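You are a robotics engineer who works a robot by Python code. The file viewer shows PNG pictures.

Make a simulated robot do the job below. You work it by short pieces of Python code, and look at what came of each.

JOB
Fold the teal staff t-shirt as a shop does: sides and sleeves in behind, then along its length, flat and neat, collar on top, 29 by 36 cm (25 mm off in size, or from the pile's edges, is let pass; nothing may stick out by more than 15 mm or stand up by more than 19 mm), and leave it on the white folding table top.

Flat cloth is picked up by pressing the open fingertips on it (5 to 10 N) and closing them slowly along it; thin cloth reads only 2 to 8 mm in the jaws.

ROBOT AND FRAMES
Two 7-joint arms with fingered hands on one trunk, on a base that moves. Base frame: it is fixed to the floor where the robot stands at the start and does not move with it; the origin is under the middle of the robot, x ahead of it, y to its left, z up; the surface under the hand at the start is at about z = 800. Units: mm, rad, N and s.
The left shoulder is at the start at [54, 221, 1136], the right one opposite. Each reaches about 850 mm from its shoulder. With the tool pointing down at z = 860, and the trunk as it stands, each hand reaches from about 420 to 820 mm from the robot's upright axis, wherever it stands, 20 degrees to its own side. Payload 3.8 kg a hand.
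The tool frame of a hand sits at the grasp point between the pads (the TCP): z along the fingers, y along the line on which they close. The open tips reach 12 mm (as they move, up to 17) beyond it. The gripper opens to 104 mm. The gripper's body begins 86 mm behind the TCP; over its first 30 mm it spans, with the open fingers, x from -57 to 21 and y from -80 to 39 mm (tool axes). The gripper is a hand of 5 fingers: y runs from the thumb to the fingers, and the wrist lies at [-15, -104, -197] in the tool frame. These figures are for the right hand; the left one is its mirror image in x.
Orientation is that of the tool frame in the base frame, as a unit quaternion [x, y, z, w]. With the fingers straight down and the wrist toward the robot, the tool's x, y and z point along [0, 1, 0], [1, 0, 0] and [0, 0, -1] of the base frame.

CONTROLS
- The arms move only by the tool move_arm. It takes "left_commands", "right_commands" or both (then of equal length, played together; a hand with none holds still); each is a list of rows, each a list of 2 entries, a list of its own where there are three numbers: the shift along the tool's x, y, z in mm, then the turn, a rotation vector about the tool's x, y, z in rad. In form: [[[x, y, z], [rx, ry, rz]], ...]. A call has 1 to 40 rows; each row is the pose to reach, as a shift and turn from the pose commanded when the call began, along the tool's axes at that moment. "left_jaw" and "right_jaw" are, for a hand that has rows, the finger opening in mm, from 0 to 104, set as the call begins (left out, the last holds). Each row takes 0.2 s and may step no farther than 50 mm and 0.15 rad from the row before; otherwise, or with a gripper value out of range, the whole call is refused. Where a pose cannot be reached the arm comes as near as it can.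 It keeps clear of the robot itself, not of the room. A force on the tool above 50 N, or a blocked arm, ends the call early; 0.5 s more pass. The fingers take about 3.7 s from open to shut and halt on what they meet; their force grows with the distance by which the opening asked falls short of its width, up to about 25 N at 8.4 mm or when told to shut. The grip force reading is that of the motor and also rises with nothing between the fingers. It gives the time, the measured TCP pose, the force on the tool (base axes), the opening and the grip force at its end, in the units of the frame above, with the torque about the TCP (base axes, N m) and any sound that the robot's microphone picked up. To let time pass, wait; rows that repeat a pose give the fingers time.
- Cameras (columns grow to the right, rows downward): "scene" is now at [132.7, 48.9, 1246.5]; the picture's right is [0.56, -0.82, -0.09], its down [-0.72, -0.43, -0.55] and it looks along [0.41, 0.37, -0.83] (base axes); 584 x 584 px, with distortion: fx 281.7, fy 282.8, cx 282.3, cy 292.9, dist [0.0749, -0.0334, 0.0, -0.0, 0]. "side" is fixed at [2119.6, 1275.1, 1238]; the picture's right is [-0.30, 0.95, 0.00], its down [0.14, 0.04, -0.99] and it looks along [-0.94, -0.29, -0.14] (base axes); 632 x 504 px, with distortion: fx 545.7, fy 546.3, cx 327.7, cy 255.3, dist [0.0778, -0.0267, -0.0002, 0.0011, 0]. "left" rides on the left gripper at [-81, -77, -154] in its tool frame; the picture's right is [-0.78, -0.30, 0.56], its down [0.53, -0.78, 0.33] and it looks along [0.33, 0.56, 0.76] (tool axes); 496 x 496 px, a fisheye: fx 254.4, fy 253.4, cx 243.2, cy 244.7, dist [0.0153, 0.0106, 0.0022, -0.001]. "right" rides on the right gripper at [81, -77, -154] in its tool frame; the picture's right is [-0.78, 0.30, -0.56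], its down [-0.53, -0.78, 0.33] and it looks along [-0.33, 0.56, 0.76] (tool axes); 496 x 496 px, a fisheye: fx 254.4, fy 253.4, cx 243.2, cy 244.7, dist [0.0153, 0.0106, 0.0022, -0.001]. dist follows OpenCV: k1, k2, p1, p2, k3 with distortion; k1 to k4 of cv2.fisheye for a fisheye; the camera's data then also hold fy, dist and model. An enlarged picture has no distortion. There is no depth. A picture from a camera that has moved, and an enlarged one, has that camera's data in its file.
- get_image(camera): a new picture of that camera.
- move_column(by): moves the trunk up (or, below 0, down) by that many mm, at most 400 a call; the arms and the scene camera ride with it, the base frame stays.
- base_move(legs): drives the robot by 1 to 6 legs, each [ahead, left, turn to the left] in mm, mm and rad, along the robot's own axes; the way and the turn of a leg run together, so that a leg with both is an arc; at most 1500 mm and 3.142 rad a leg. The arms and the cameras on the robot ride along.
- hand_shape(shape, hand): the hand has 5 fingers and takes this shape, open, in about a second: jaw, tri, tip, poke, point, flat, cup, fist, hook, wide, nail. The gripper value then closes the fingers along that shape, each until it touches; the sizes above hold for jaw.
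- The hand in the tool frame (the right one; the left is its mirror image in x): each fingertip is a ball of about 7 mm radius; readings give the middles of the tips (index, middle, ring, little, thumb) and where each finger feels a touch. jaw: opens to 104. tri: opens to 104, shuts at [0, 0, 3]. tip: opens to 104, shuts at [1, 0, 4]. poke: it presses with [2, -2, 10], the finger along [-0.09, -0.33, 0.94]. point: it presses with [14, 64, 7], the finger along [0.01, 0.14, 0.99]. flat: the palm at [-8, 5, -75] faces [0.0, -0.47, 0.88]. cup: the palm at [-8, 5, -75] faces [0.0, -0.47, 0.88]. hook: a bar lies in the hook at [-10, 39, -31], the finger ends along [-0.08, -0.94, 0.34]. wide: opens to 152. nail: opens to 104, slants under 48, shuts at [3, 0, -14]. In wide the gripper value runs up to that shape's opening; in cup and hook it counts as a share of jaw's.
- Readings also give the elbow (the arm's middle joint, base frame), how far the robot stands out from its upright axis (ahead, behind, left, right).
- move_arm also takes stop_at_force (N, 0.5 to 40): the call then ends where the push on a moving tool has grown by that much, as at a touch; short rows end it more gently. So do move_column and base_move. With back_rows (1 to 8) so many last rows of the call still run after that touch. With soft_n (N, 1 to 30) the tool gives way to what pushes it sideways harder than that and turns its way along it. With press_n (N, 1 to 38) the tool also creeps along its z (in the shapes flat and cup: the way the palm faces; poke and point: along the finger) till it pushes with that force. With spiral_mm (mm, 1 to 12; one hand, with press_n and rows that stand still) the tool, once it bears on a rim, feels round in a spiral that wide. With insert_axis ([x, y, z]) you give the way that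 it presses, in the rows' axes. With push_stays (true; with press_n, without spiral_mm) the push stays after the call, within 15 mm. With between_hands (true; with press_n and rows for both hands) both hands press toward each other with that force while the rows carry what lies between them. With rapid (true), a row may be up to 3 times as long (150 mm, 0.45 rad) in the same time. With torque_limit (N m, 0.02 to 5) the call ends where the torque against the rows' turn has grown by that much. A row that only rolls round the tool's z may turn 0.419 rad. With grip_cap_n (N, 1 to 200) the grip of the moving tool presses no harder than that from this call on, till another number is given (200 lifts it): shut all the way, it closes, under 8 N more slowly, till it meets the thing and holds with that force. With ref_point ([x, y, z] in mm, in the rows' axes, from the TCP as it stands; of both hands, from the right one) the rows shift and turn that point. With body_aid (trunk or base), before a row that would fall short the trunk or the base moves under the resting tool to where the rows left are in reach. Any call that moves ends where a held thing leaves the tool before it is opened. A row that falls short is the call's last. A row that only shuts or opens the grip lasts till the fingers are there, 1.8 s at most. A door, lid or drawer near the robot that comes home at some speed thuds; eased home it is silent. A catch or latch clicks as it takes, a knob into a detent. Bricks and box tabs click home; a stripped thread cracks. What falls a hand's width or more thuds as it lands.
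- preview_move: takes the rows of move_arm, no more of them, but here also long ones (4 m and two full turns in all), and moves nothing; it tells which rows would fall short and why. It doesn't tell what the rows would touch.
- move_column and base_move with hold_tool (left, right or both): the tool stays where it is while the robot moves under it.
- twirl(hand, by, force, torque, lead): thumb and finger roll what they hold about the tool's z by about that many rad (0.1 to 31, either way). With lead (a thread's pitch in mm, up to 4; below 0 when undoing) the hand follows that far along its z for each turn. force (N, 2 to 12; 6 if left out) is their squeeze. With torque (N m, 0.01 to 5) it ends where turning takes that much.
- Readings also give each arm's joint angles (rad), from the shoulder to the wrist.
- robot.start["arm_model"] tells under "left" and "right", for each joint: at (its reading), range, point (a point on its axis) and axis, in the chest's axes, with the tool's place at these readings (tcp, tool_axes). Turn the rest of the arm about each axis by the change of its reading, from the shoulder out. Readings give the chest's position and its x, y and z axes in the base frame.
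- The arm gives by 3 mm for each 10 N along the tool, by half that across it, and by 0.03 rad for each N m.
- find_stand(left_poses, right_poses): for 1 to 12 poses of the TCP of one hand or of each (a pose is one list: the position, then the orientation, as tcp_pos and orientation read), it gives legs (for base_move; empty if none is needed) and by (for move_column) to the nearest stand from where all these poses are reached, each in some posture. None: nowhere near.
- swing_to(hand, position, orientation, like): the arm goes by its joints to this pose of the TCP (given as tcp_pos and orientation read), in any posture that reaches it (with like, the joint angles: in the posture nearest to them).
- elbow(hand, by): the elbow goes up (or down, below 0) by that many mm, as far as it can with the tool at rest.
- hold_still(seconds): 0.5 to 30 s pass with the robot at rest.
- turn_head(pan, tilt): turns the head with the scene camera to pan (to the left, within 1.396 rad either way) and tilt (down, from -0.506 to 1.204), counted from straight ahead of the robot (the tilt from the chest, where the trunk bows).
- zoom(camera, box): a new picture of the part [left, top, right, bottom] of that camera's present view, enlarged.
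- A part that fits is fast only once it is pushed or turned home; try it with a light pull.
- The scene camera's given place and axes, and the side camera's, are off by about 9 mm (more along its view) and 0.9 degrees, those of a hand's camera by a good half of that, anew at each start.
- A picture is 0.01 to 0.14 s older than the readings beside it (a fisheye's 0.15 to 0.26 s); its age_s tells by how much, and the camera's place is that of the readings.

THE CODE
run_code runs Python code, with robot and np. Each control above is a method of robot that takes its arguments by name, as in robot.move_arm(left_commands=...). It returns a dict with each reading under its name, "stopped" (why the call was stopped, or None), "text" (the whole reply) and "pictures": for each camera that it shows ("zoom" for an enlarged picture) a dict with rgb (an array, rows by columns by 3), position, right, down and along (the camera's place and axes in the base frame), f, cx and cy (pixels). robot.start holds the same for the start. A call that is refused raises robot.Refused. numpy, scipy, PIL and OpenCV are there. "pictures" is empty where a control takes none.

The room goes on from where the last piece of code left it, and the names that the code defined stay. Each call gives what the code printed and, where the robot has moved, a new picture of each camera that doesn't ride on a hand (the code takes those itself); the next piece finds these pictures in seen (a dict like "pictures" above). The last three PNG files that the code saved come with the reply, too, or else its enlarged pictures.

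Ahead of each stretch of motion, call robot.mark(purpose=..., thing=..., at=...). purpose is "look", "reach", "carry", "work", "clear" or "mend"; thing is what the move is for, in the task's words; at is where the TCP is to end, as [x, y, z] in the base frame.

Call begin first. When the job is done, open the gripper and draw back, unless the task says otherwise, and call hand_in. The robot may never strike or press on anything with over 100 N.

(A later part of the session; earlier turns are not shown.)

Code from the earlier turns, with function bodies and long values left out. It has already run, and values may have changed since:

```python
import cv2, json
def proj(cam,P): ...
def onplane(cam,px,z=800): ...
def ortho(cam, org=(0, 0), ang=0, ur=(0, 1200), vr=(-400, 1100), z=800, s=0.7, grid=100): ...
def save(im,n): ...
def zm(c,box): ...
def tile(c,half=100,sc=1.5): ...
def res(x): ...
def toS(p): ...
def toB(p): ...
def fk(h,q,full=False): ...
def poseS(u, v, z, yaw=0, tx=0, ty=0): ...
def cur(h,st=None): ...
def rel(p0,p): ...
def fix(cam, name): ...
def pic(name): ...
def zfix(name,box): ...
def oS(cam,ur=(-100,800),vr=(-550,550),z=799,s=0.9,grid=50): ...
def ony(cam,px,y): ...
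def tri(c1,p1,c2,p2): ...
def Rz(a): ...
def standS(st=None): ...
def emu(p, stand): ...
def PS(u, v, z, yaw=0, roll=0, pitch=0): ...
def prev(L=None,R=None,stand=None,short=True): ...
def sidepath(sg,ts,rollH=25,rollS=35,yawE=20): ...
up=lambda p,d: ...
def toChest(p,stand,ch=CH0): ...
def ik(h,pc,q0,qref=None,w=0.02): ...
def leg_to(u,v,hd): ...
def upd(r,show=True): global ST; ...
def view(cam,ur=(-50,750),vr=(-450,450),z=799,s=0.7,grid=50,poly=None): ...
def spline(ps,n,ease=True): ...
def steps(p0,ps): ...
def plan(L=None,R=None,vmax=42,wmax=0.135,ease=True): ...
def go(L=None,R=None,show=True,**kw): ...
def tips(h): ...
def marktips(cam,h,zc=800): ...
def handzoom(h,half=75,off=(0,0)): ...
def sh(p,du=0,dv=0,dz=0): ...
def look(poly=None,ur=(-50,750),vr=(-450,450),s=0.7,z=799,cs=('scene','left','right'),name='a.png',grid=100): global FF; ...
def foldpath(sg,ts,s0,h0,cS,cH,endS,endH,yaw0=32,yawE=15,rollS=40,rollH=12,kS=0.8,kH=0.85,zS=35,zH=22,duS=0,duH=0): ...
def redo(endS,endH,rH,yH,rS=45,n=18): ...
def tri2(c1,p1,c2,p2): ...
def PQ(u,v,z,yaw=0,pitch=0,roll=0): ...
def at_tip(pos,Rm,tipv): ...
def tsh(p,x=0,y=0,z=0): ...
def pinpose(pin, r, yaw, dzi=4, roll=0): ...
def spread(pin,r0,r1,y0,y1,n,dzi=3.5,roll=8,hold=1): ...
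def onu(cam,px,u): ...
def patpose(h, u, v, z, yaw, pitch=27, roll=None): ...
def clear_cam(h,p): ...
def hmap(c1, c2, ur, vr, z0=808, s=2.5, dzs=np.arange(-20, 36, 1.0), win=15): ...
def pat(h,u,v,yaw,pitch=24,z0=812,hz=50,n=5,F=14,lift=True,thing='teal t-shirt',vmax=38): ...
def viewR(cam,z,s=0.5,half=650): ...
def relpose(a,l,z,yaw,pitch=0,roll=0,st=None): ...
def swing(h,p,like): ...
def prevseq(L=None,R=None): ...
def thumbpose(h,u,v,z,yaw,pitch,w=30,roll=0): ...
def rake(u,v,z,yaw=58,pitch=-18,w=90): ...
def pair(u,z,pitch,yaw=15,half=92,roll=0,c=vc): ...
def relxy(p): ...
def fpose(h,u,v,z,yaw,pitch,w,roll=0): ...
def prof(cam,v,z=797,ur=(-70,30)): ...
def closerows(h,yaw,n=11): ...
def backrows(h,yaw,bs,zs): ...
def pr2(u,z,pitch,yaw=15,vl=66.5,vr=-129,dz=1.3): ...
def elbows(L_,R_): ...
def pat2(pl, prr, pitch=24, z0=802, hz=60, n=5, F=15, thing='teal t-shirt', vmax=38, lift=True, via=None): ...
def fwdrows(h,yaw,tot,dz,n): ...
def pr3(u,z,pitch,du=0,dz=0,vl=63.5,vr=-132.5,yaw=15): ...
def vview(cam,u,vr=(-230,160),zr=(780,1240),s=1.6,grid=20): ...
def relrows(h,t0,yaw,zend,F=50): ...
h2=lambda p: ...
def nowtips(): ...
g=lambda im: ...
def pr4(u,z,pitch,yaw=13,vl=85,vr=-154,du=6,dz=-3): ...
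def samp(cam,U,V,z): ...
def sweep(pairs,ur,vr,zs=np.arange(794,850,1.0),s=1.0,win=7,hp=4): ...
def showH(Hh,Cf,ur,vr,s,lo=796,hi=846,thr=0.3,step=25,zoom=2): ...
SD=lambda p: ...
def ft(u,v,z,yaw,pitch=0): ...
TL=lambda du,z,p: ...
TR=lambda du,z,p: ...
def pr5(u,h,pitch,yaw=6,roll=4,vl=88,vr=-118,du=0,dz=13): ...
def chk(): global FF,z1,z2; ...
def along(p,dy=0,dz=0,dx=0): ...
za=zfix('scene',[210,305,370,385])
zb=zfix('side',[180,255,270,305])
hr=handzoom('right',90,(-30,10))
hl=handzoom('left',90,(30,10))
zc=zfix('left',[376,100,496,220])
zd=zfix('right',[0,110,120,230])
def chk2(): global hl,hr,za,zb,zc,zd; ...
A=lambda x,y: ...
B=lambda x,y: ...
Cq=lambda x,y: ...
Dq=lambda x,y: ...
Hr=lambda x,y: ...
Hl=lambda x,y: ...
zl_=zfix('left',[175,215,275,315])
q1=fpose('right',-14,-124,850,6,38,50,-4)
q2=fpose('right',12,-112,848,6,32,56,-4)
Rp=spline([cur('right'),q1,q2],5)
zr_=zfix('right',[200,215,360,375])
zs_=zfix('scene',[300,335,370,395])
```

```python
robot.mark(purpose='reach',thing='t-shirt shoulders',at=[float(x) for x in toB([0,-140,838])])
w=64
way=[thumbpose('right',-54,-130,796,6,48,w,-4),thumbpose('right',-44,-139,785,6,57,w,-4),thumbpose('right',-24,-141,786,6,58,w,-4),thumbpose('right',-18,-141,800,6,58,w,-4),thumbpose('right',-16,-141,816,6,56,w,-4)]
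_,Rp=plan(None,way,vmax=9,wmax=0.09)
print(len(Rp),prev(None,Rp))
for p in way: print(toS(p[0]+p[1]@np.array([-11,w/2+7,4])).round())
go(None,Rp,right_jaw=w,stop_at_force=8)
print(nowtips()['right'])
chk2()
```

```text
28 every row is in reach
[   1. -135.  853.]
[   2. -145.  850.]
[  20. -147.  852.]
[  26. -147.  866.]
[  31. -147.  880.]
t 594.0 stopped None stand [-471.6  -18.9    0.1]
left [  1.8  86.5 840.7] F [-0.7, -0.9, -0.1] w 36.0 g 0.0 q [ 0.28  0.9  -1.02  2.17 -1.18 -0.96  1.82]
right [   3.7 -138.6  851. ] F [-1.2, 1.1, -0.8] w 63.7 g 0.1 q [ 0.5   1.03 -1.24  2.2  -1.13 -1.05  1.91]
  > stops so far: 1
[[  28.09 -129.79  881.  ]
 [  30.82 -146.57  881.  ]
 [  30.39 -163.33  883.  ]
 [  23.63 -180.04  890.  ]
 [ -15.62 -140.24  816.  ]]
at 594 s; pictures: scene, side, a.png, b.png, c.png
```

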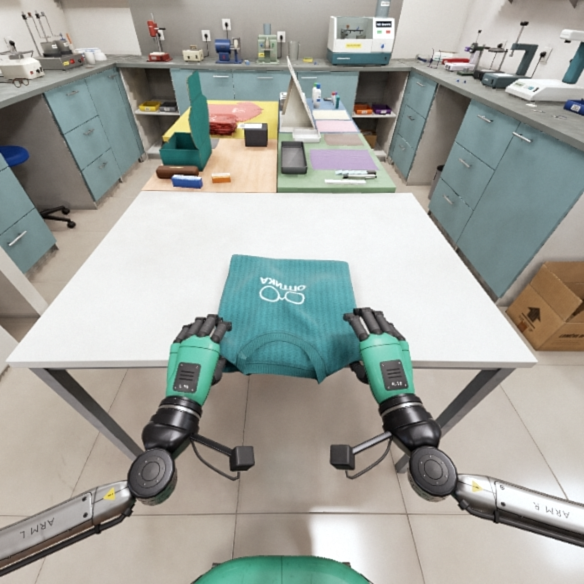

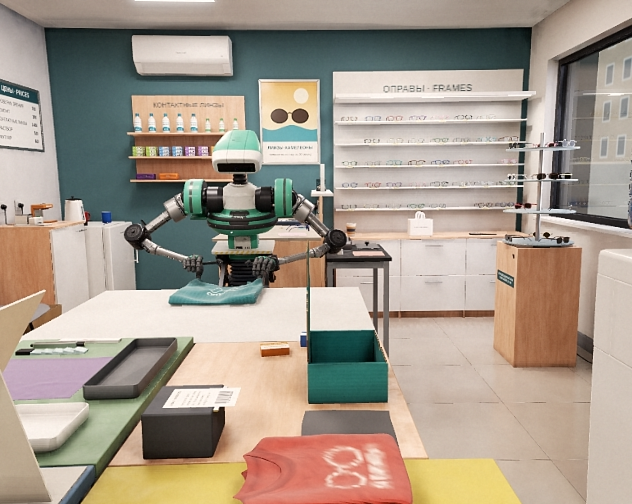

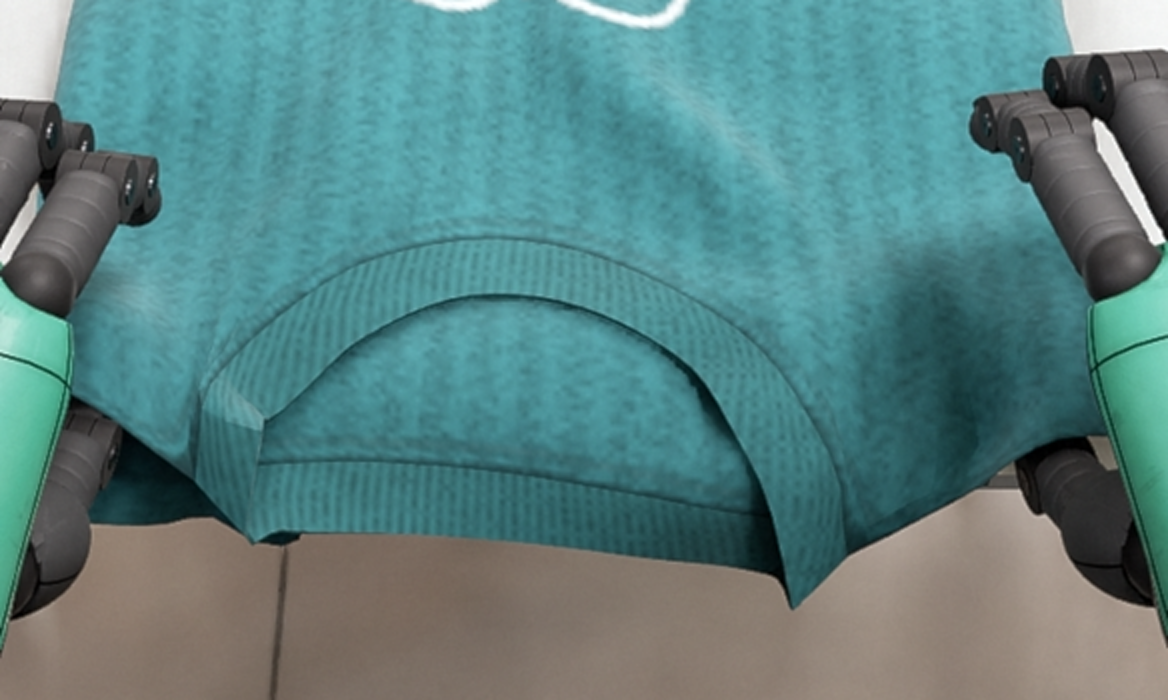

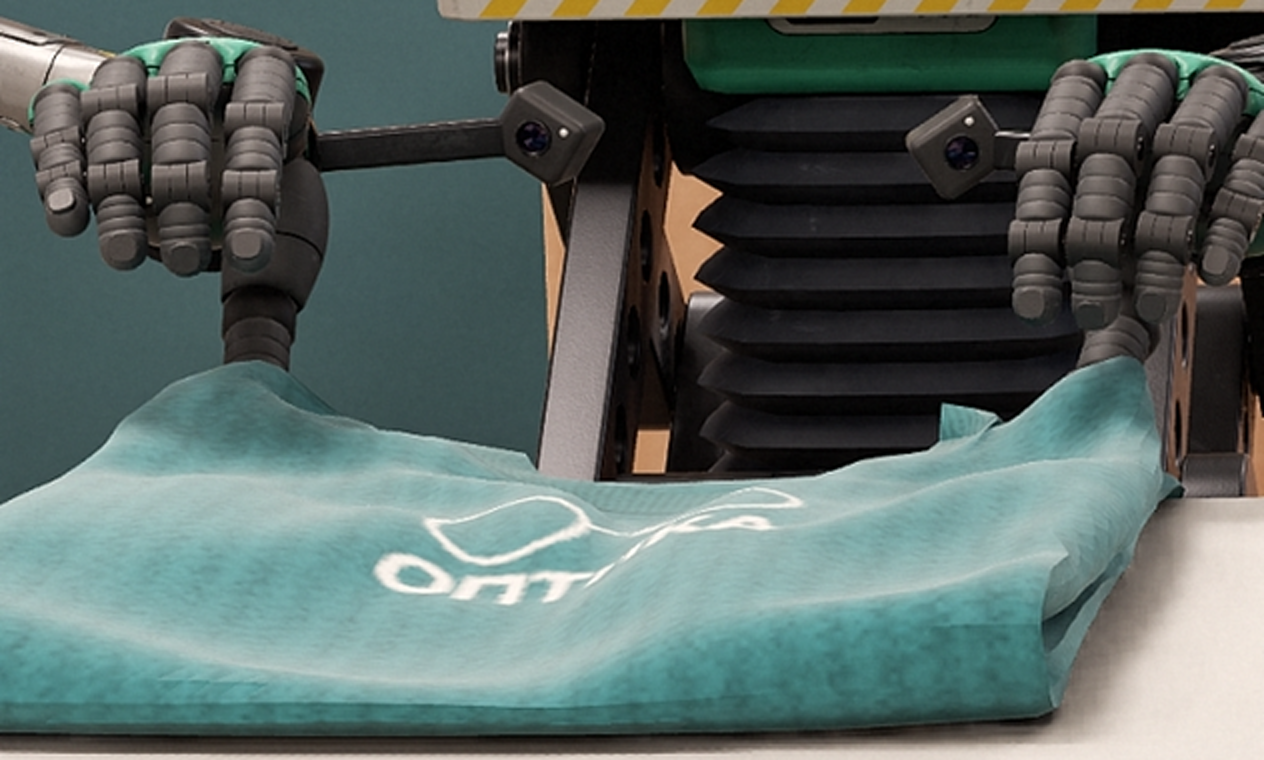

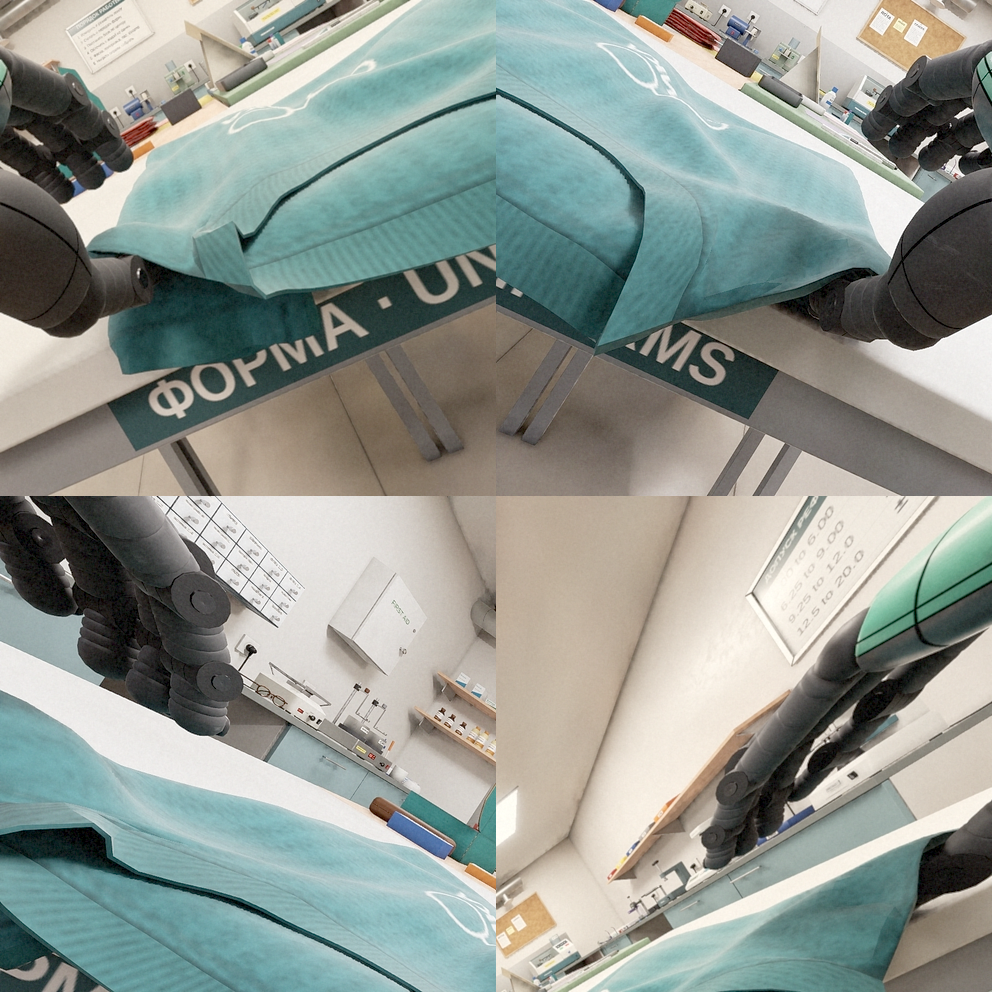

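```python
def thz(h,half=32,off=(0,0)):
    c=pic(h); q=proj(c,toB(tips(h)[4]))+off
    return zfix(h,[int(q[0]-half),int(q[1]-half),int(q[0]+half),int(q[1]+half)])
gg=lambda im:(255*(im/255.)**0.45).astype(np.uint8)
a_=thz('left'); b_=thz('right')
save(np.hstack([gg(cv2.resize(a_['rgb'],(850,850))),gg(cv2.resize(b_['rgb'],(850,850)))]),'a.png')
c=pic('left'); q=proj(c,toB(tips('right')[4])); print(q)
c_=zfix('left',[int(min(q[0]-40,426)),int(q[1]-35),int(min(q[0]+30,496)),int(q[1]+35)])
c=pic('right'); q=proj(c,toB(tips('left')[4])); print(q)
d_=zfix('right',[int(max(q[0]-30,0)),int(q[1]-35),int(max(q[0]+40,70)),int(q[1]+35)])
save(np.hstack([gg(cv2.resize(d_['rgb'],(850,850))),gg(cv2.resize(c_['rgb'],(850,850)))]),'b.png')
```

```text
[500.88 168.42]
[-14.66 179.42]
at 594 s; pictures: a.png, b.png
```

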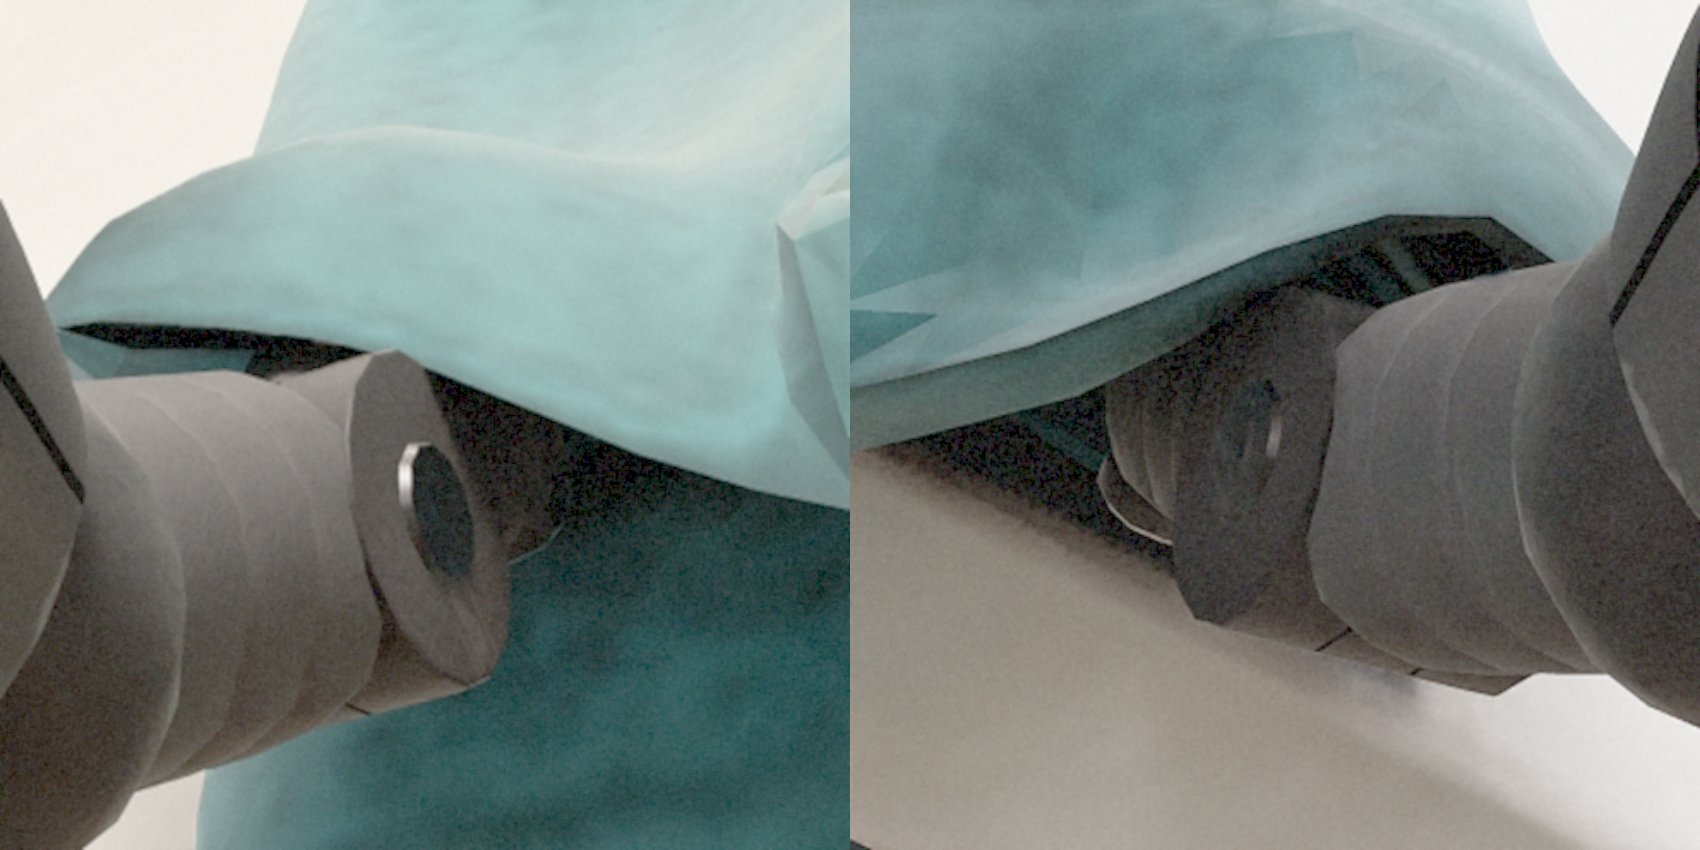

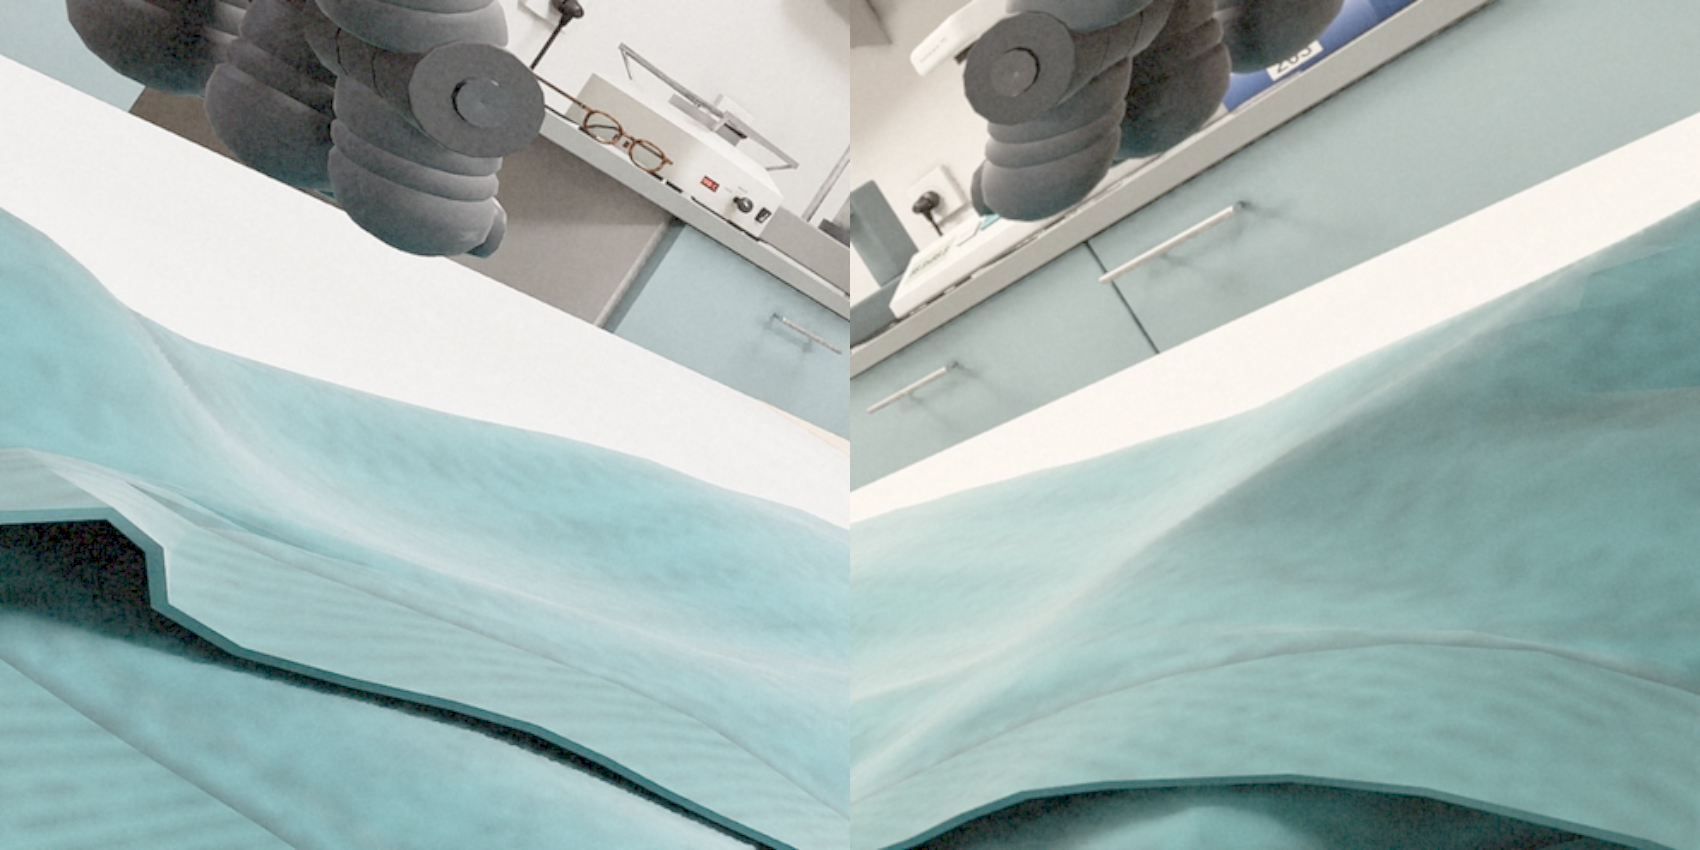

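```python
pl,pr_=cur('left'),cur('right')
Lp=[along(pl,0,dz) for dz in (1,2,3,3,3,3,3,3,3,3,3,3)]
Rp=[along(pr_,-k*0.9,min(k*0.5,3)) for k in range(1,13)]
go(Lp,Rp,left_jaw=0,right_jaw=0)
print(nowtips())
chk2()
```

```text
t 596.9 stopped None stand [-471.6  -19.     0.1]
left [  4.   85.3 838.9] F [-0.5, -1.0, 0.0] w 0.0 g 25.0 q [ 0.29  0.89 -1.03  2.16 -1.18 -0.95  1.82]
right [   0.5 -138.8  840.1] F [-1.0, 1.3, -0.3] w 0.0 g 8.7 q [ 0.48  1.02 -1.24  2.18 -1.16 -1.06  1.94]
  > stops so far: 1
{'left': array([[  7.11,  78.12, 838.  ],
       [ 12.62,  97.37, 837.  ],
       [  8.62, 113.53, 838.  ],
       [  2.41, 129.39, 846.  ],
       [  2.12,  88.28, 830.  ]]), 'right': array([[   4.04, -132.15,  840.  ],
       [   8.99, -148.63,  842.  ],
       [   5.07, -166.31,  840.  ],
       [  -1.69, -183.03,  848.  ],
       [  -3.59, -139.06,  828.  ]])}
at 603 s; pictures: scene, side, a.png, b.png, c.png
```

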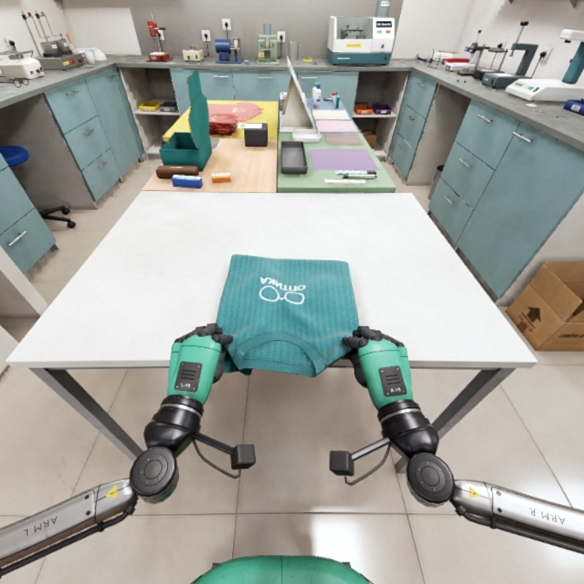

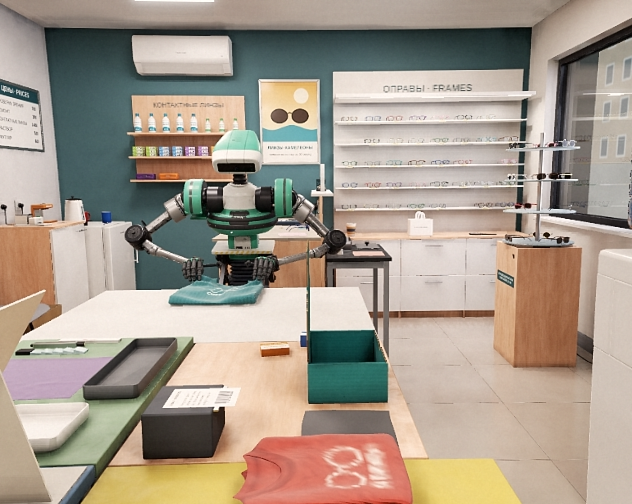

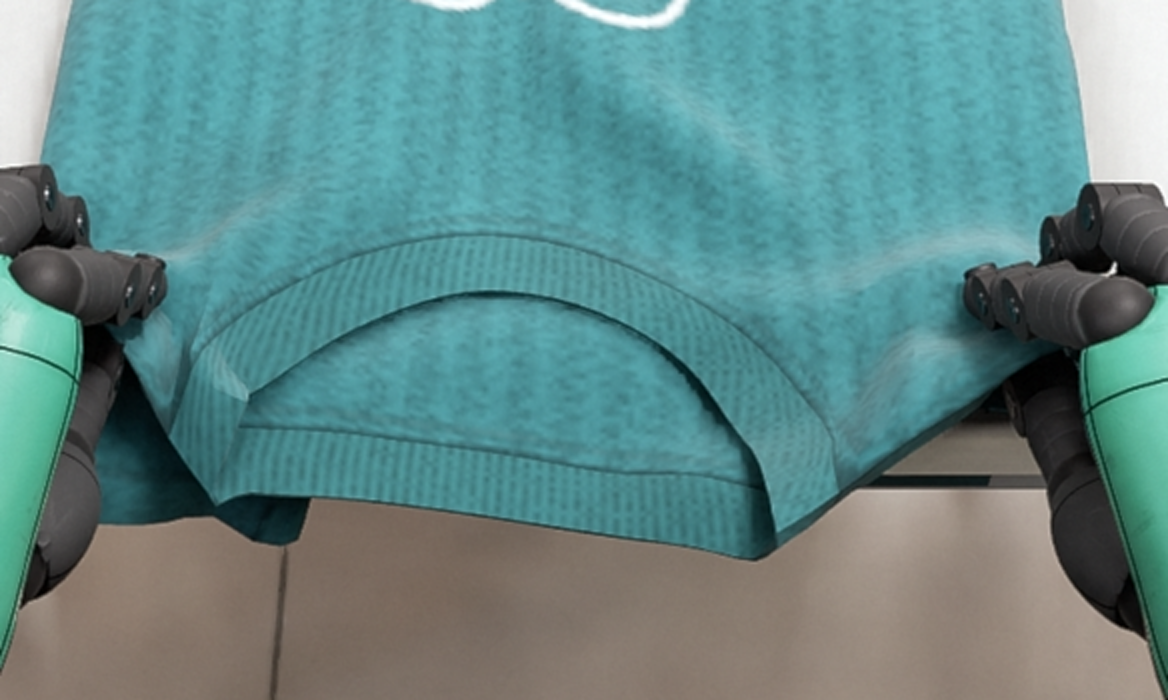

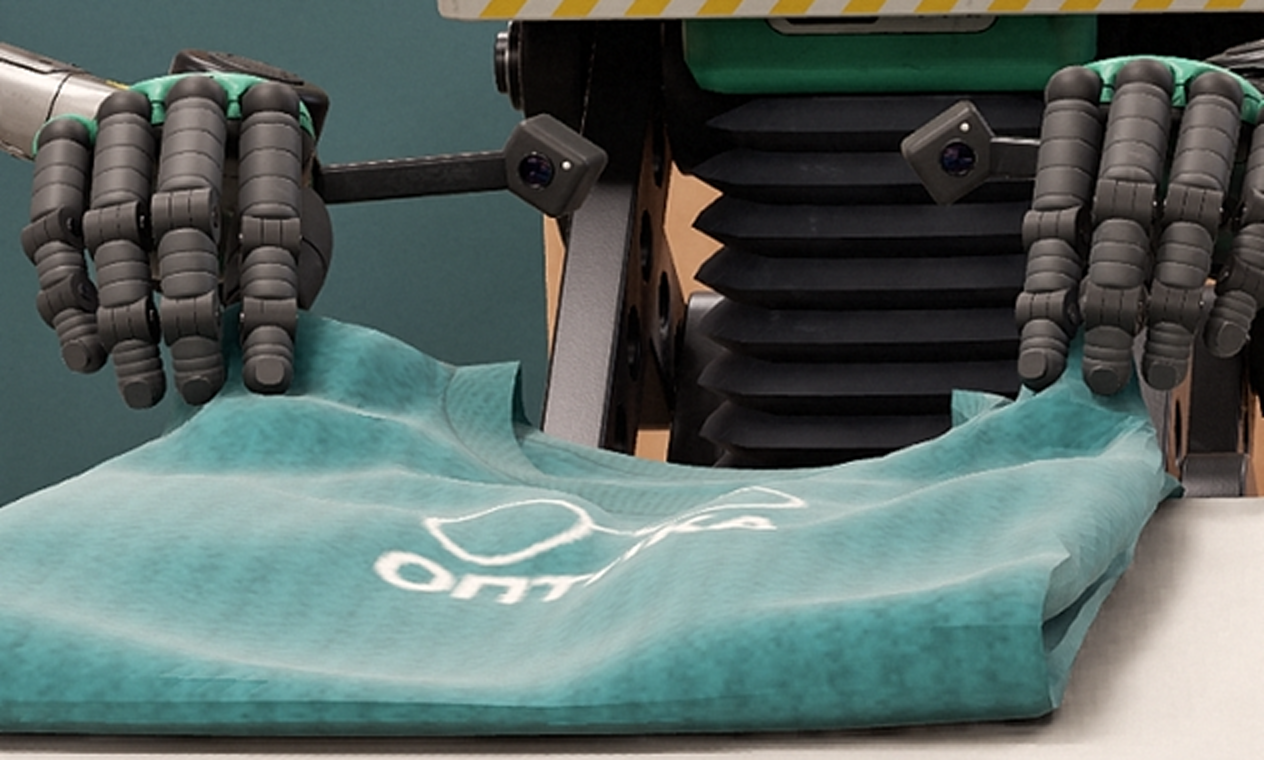

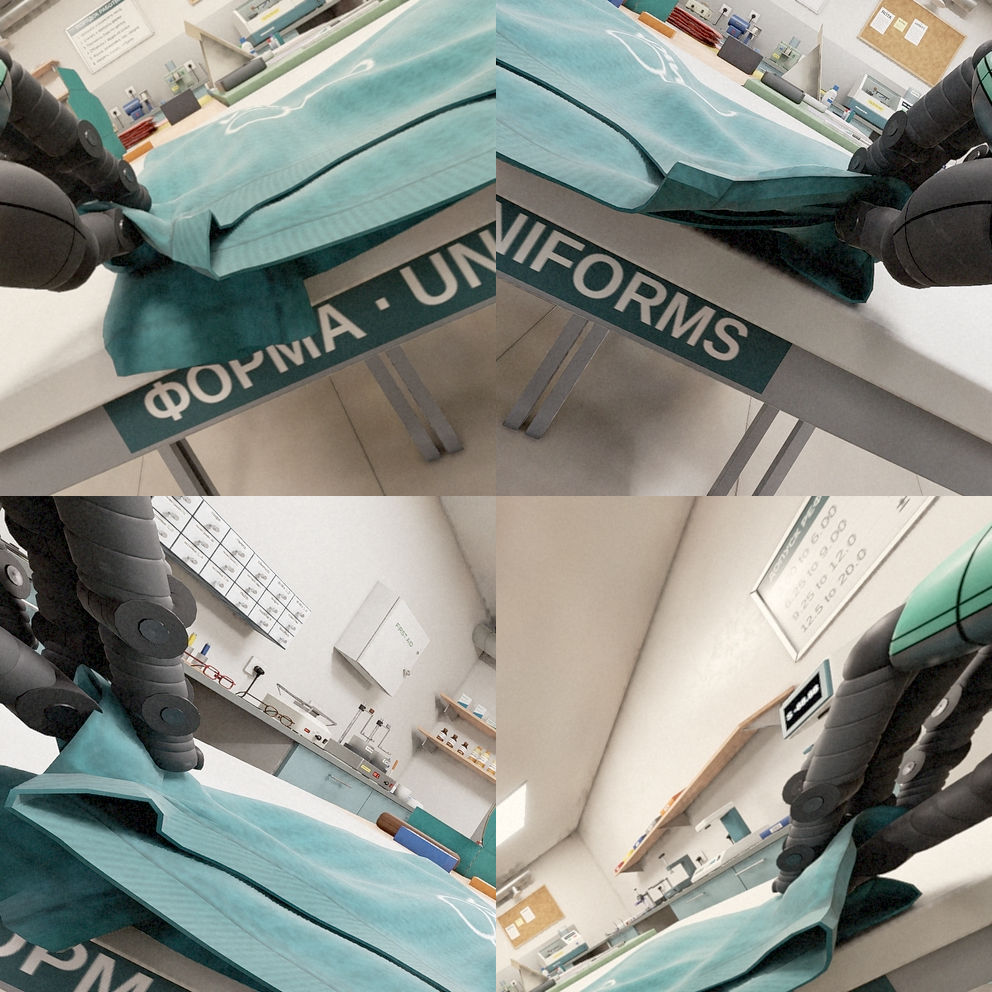

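```python
a_=thz('left',45,(10,10)); b_=thz('right',45,(-15,10))
save(np.hstack([gg(cv2.resize(a_['rgb'],(900,900))),gg(cv2.resize(b_['rgb'],(900,900)))]),'a.png')
c_=zfix('left',[426,125,496,195]); e_=zfix('scene',[325,335,375,385])
save(np.hstack([gg(cv2.resize(c_['rgb'],(850,850))),gg(cv2.resize(e_['rgb'],(850,850)))]),'b.png')
r=upd(robot.preview_move(right_commands=[[[0,0,0],[0,0,0]]]),False) if False else None
```

```text
at 609 s; pictures: a.png, b.png
```

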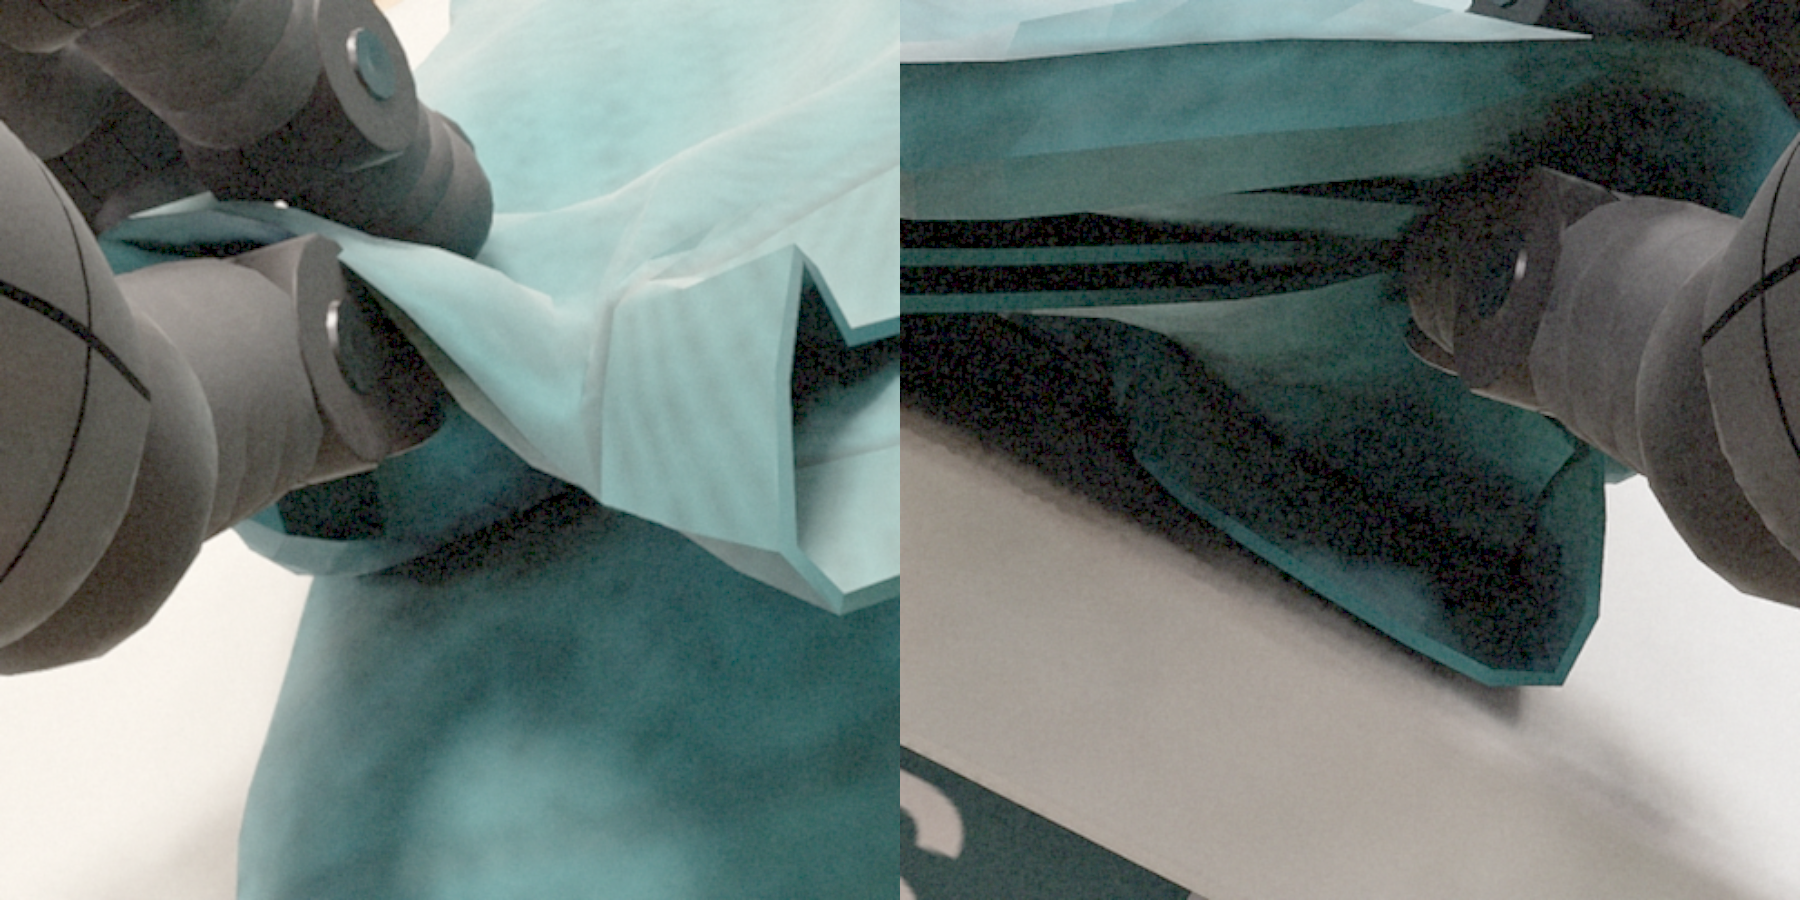

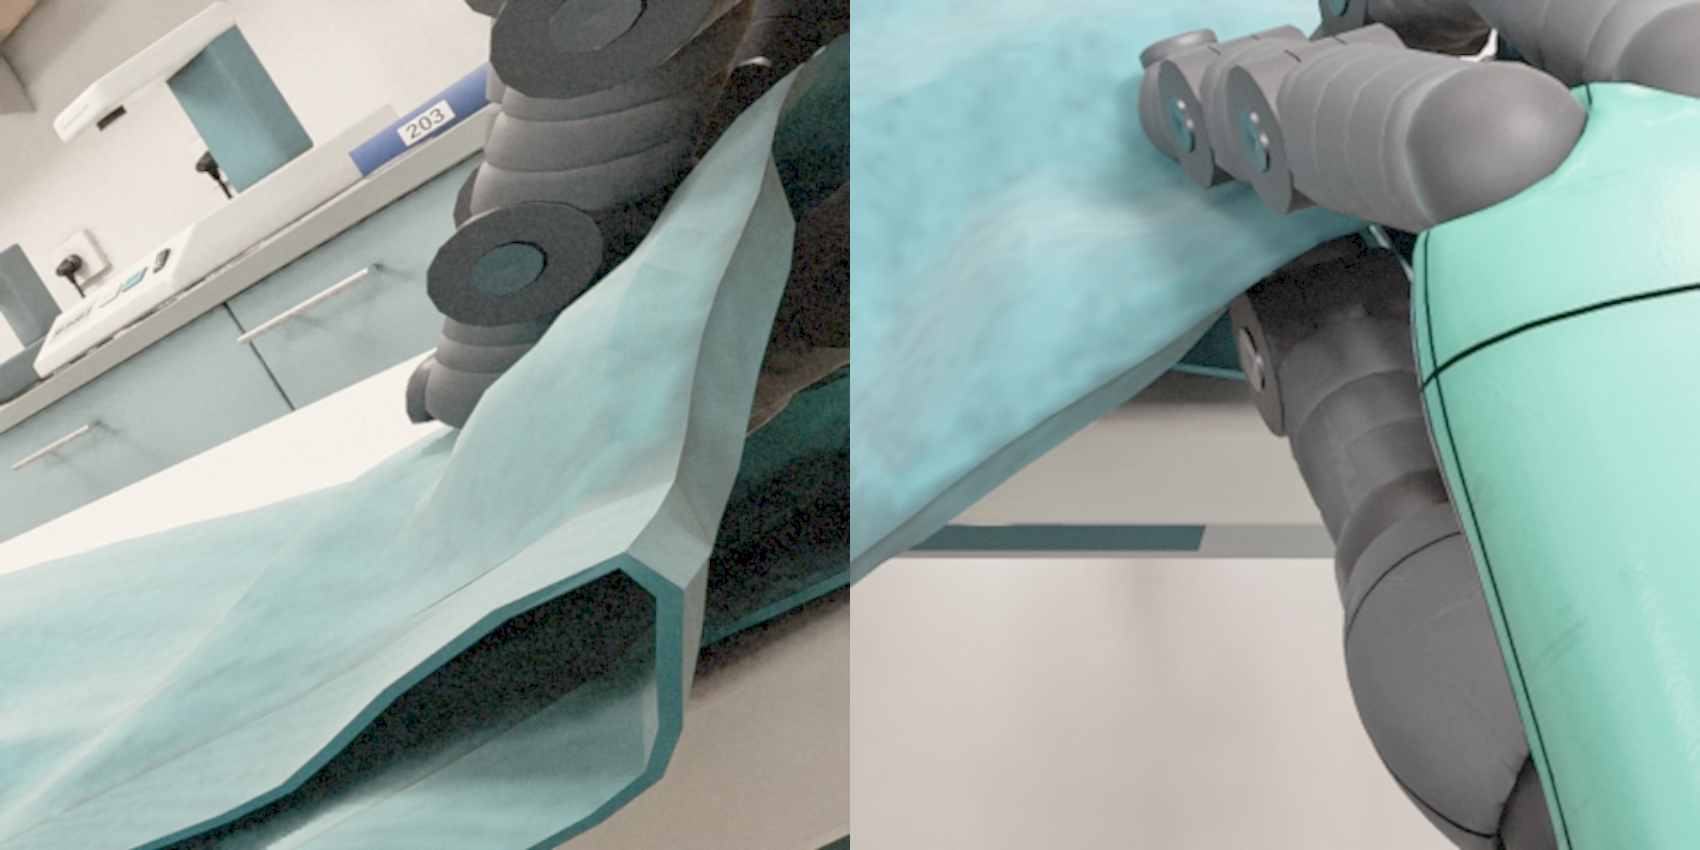

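```python
robot.mark(purpose='work',thing='t-shirt top layer: draw it to length',at=[float(x) for x in toB([-30,-25,845])])
z1a=zfix('scene',[205,240,375,390])
Lp=spline([cur('left'),PQ(-12,88,847,-6,55,4)],4); Rp=spline([cur('right'),PQ(-9,-138,843,6,56,-4)],4)
go(Lp,Rp)
a_=thz('left',45,(10,10)); b_=thz('right',45,(-15,10))
save(np.hstack([gg(cv2.resize(a_['rgb'],(900,900))),gg(cv2.resize(b_['rgb'],(900,900)))]),'a.png')
z1b=zfix('scene',[205,240,375,390])
save(np.hstack([view(c,(-80,340),(-200,140),815,2.0,20) for c in (z1a,z1b)]),'b.png')
```

```text
t 612.1 stopped None stand [-471.6  -19.     0.1]
left [-11.5  88.3 846.6] F [-0.3, -0.8, -0.4] w 0.0 g 25.4 q [ 0.26  0.93 -1.02  2.23 -1.17 -0.98  1.8 ]
right [  -9.2 -138.1  843.5] F [-0.5, 1.4, 0.1] w 0.0 g 25.2 q [ 0.46  1.03 -1.25  2.21 -1.17 -1.07  1.93]
  > stops so far: 1
at 615 s; pictures: scene, side, a.png, b.png
```

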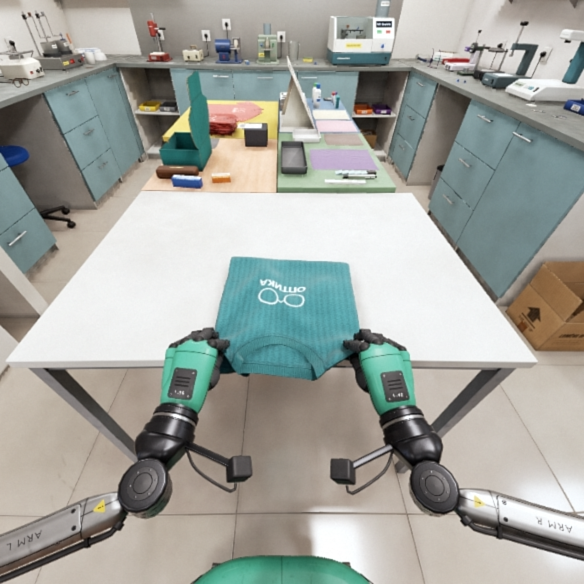

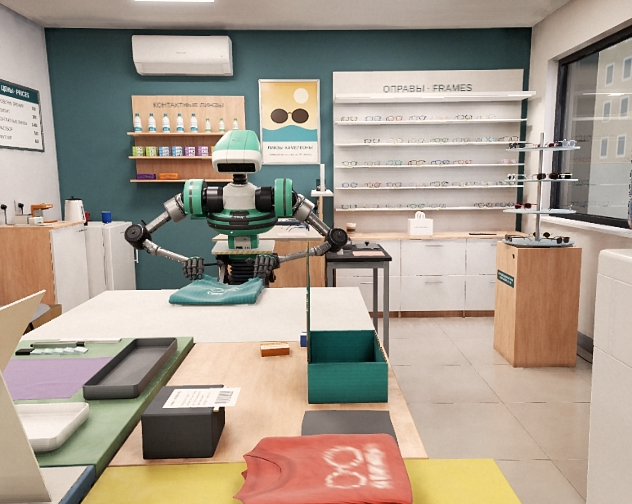

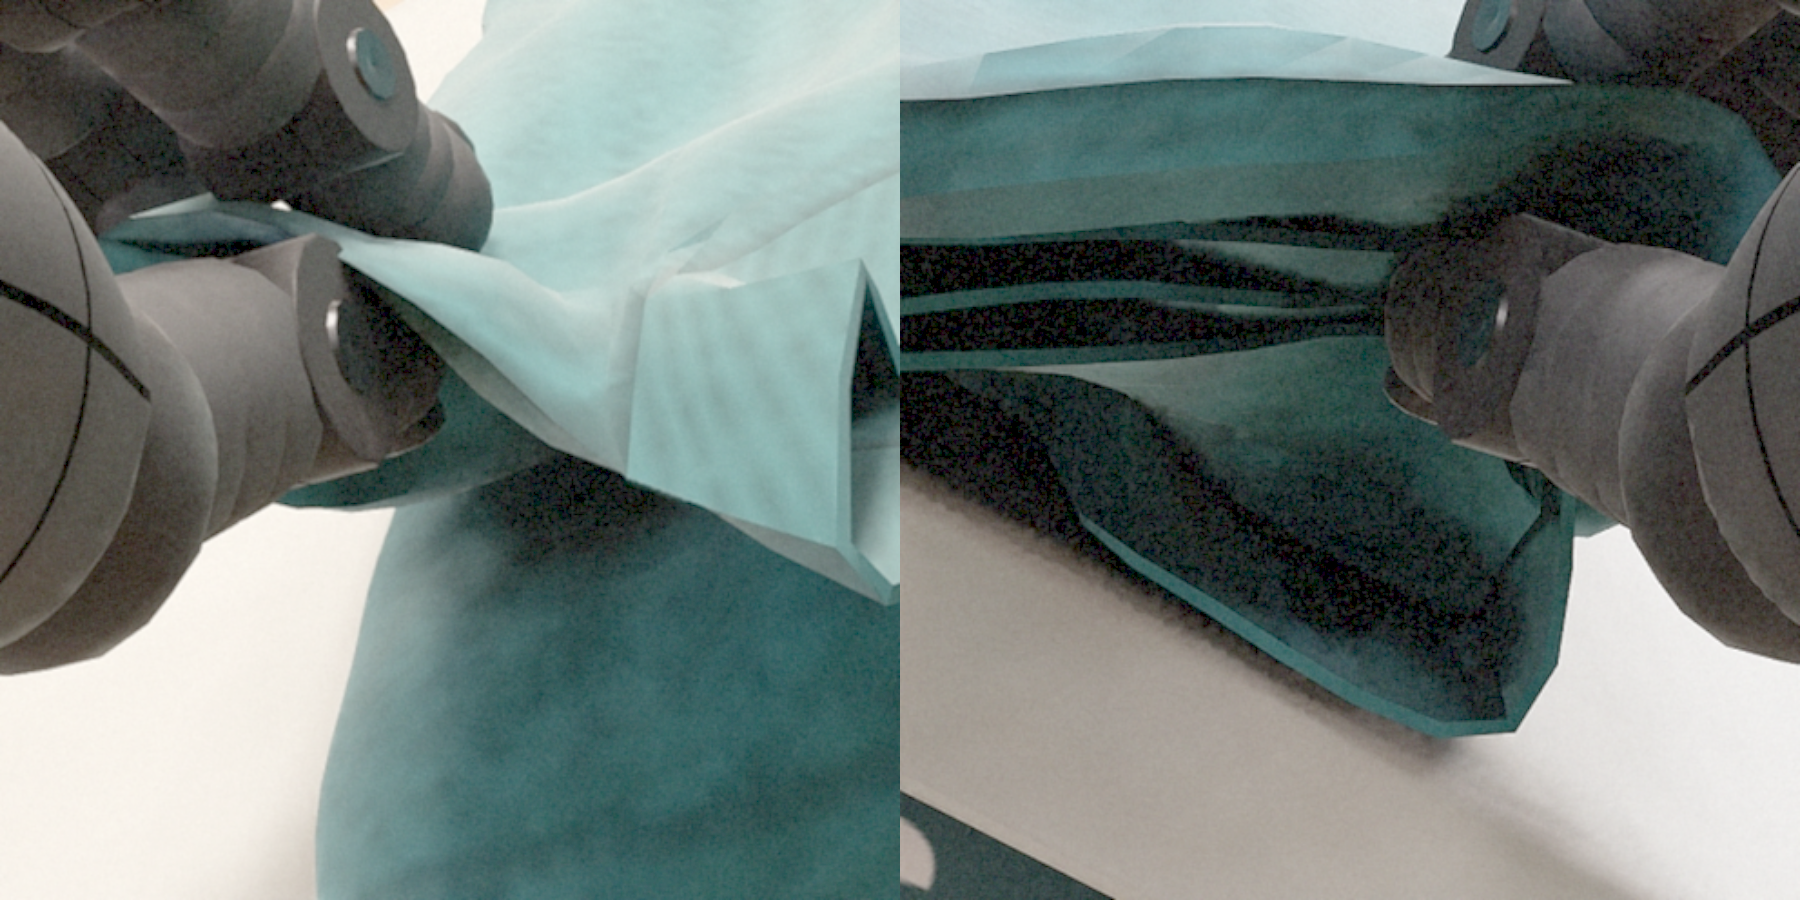

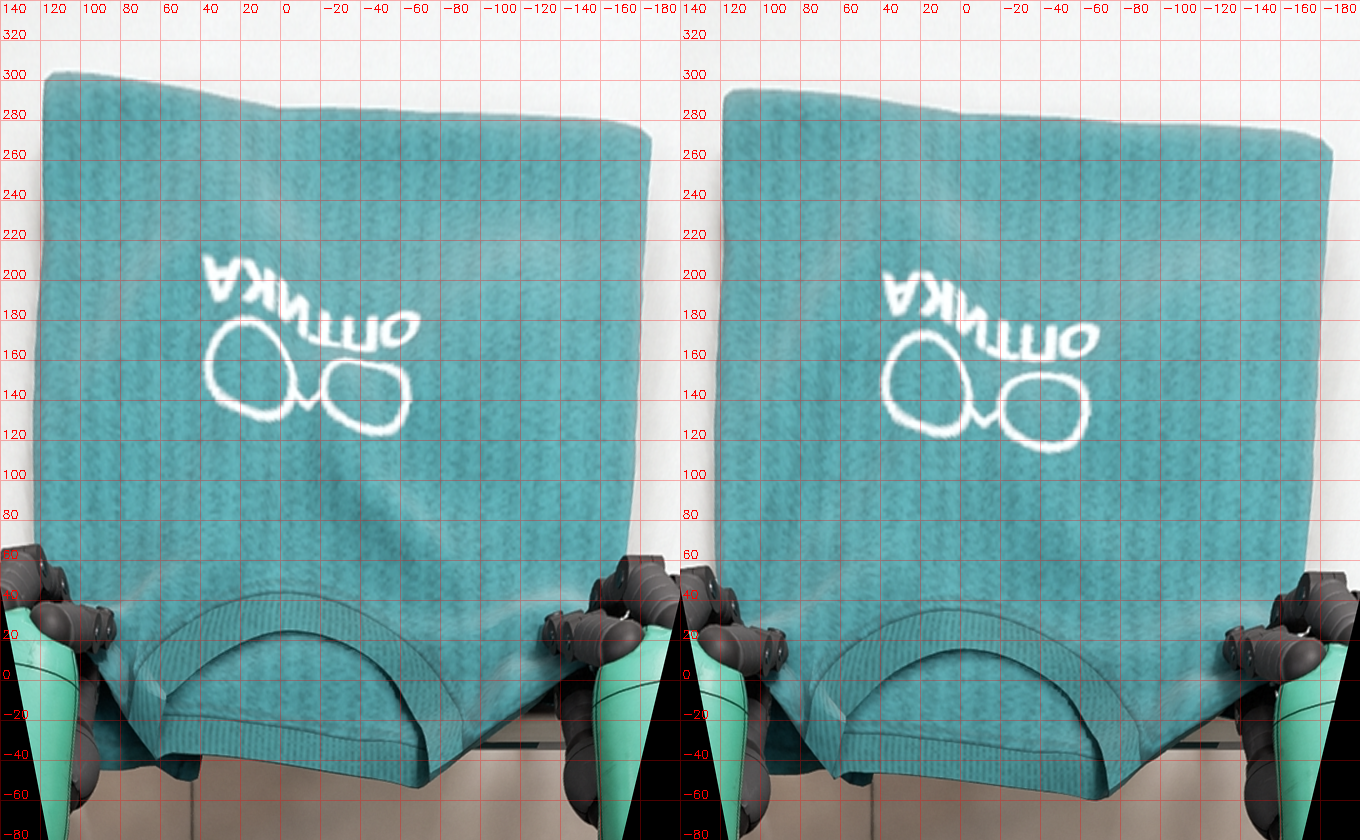

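```python
robot.mark(purpose='mend',thing='right shoulder grip: let the hem drop out',at=[float(x) for x in toB([-22,-136,846])])
p0=cur('right')
p1=PQ(-22,-135,846,6,58,-4)
Rp=[p0,p0,p0]+spline([p0,p1],4)
go(None,Rp,right_jaw=14)
a_=thz('left',45,(10,10)); b_=thz('right',45,(-15,10))
e_=zfix('scene',[300,330,380,400])
save(np.hstack([gg(cv2.resize(e_['rgb'],(900,900))),gg(cv2.resize(b_['rgb'],(900,900)))]),'a.png')
print(nowtips()['right'])
```

```text
t 618.4 stopped None stand [-471.6  -19.     0.1]
left [-11.6  88.3 846.6] F [-0.2, -1.0, -0.3] w 0.0 g 25.3 q [ 0.26  0.93 -1.02  2.23 -1.17 -0.98  1.8 ]
right [ -22.3 -134.6  846.2] F [-0.9, 1.1, 0.1] w 15.7 g 0.1 q [ 0.43  1.02 -1.26  2.22 -1.24 -1.12  1.95]
  > stops so far: 1
[[ -12.37 -127.61  856.  ]
 [  -9.64 -144.39  855.  ]
 [ -10.4  -162.09  857.  ]
 [ -17.16 -178.81  864.  ]
 [ -27.6  -135.09  832.  ]]
at 619 s; pictures: scene, side, a.png
```

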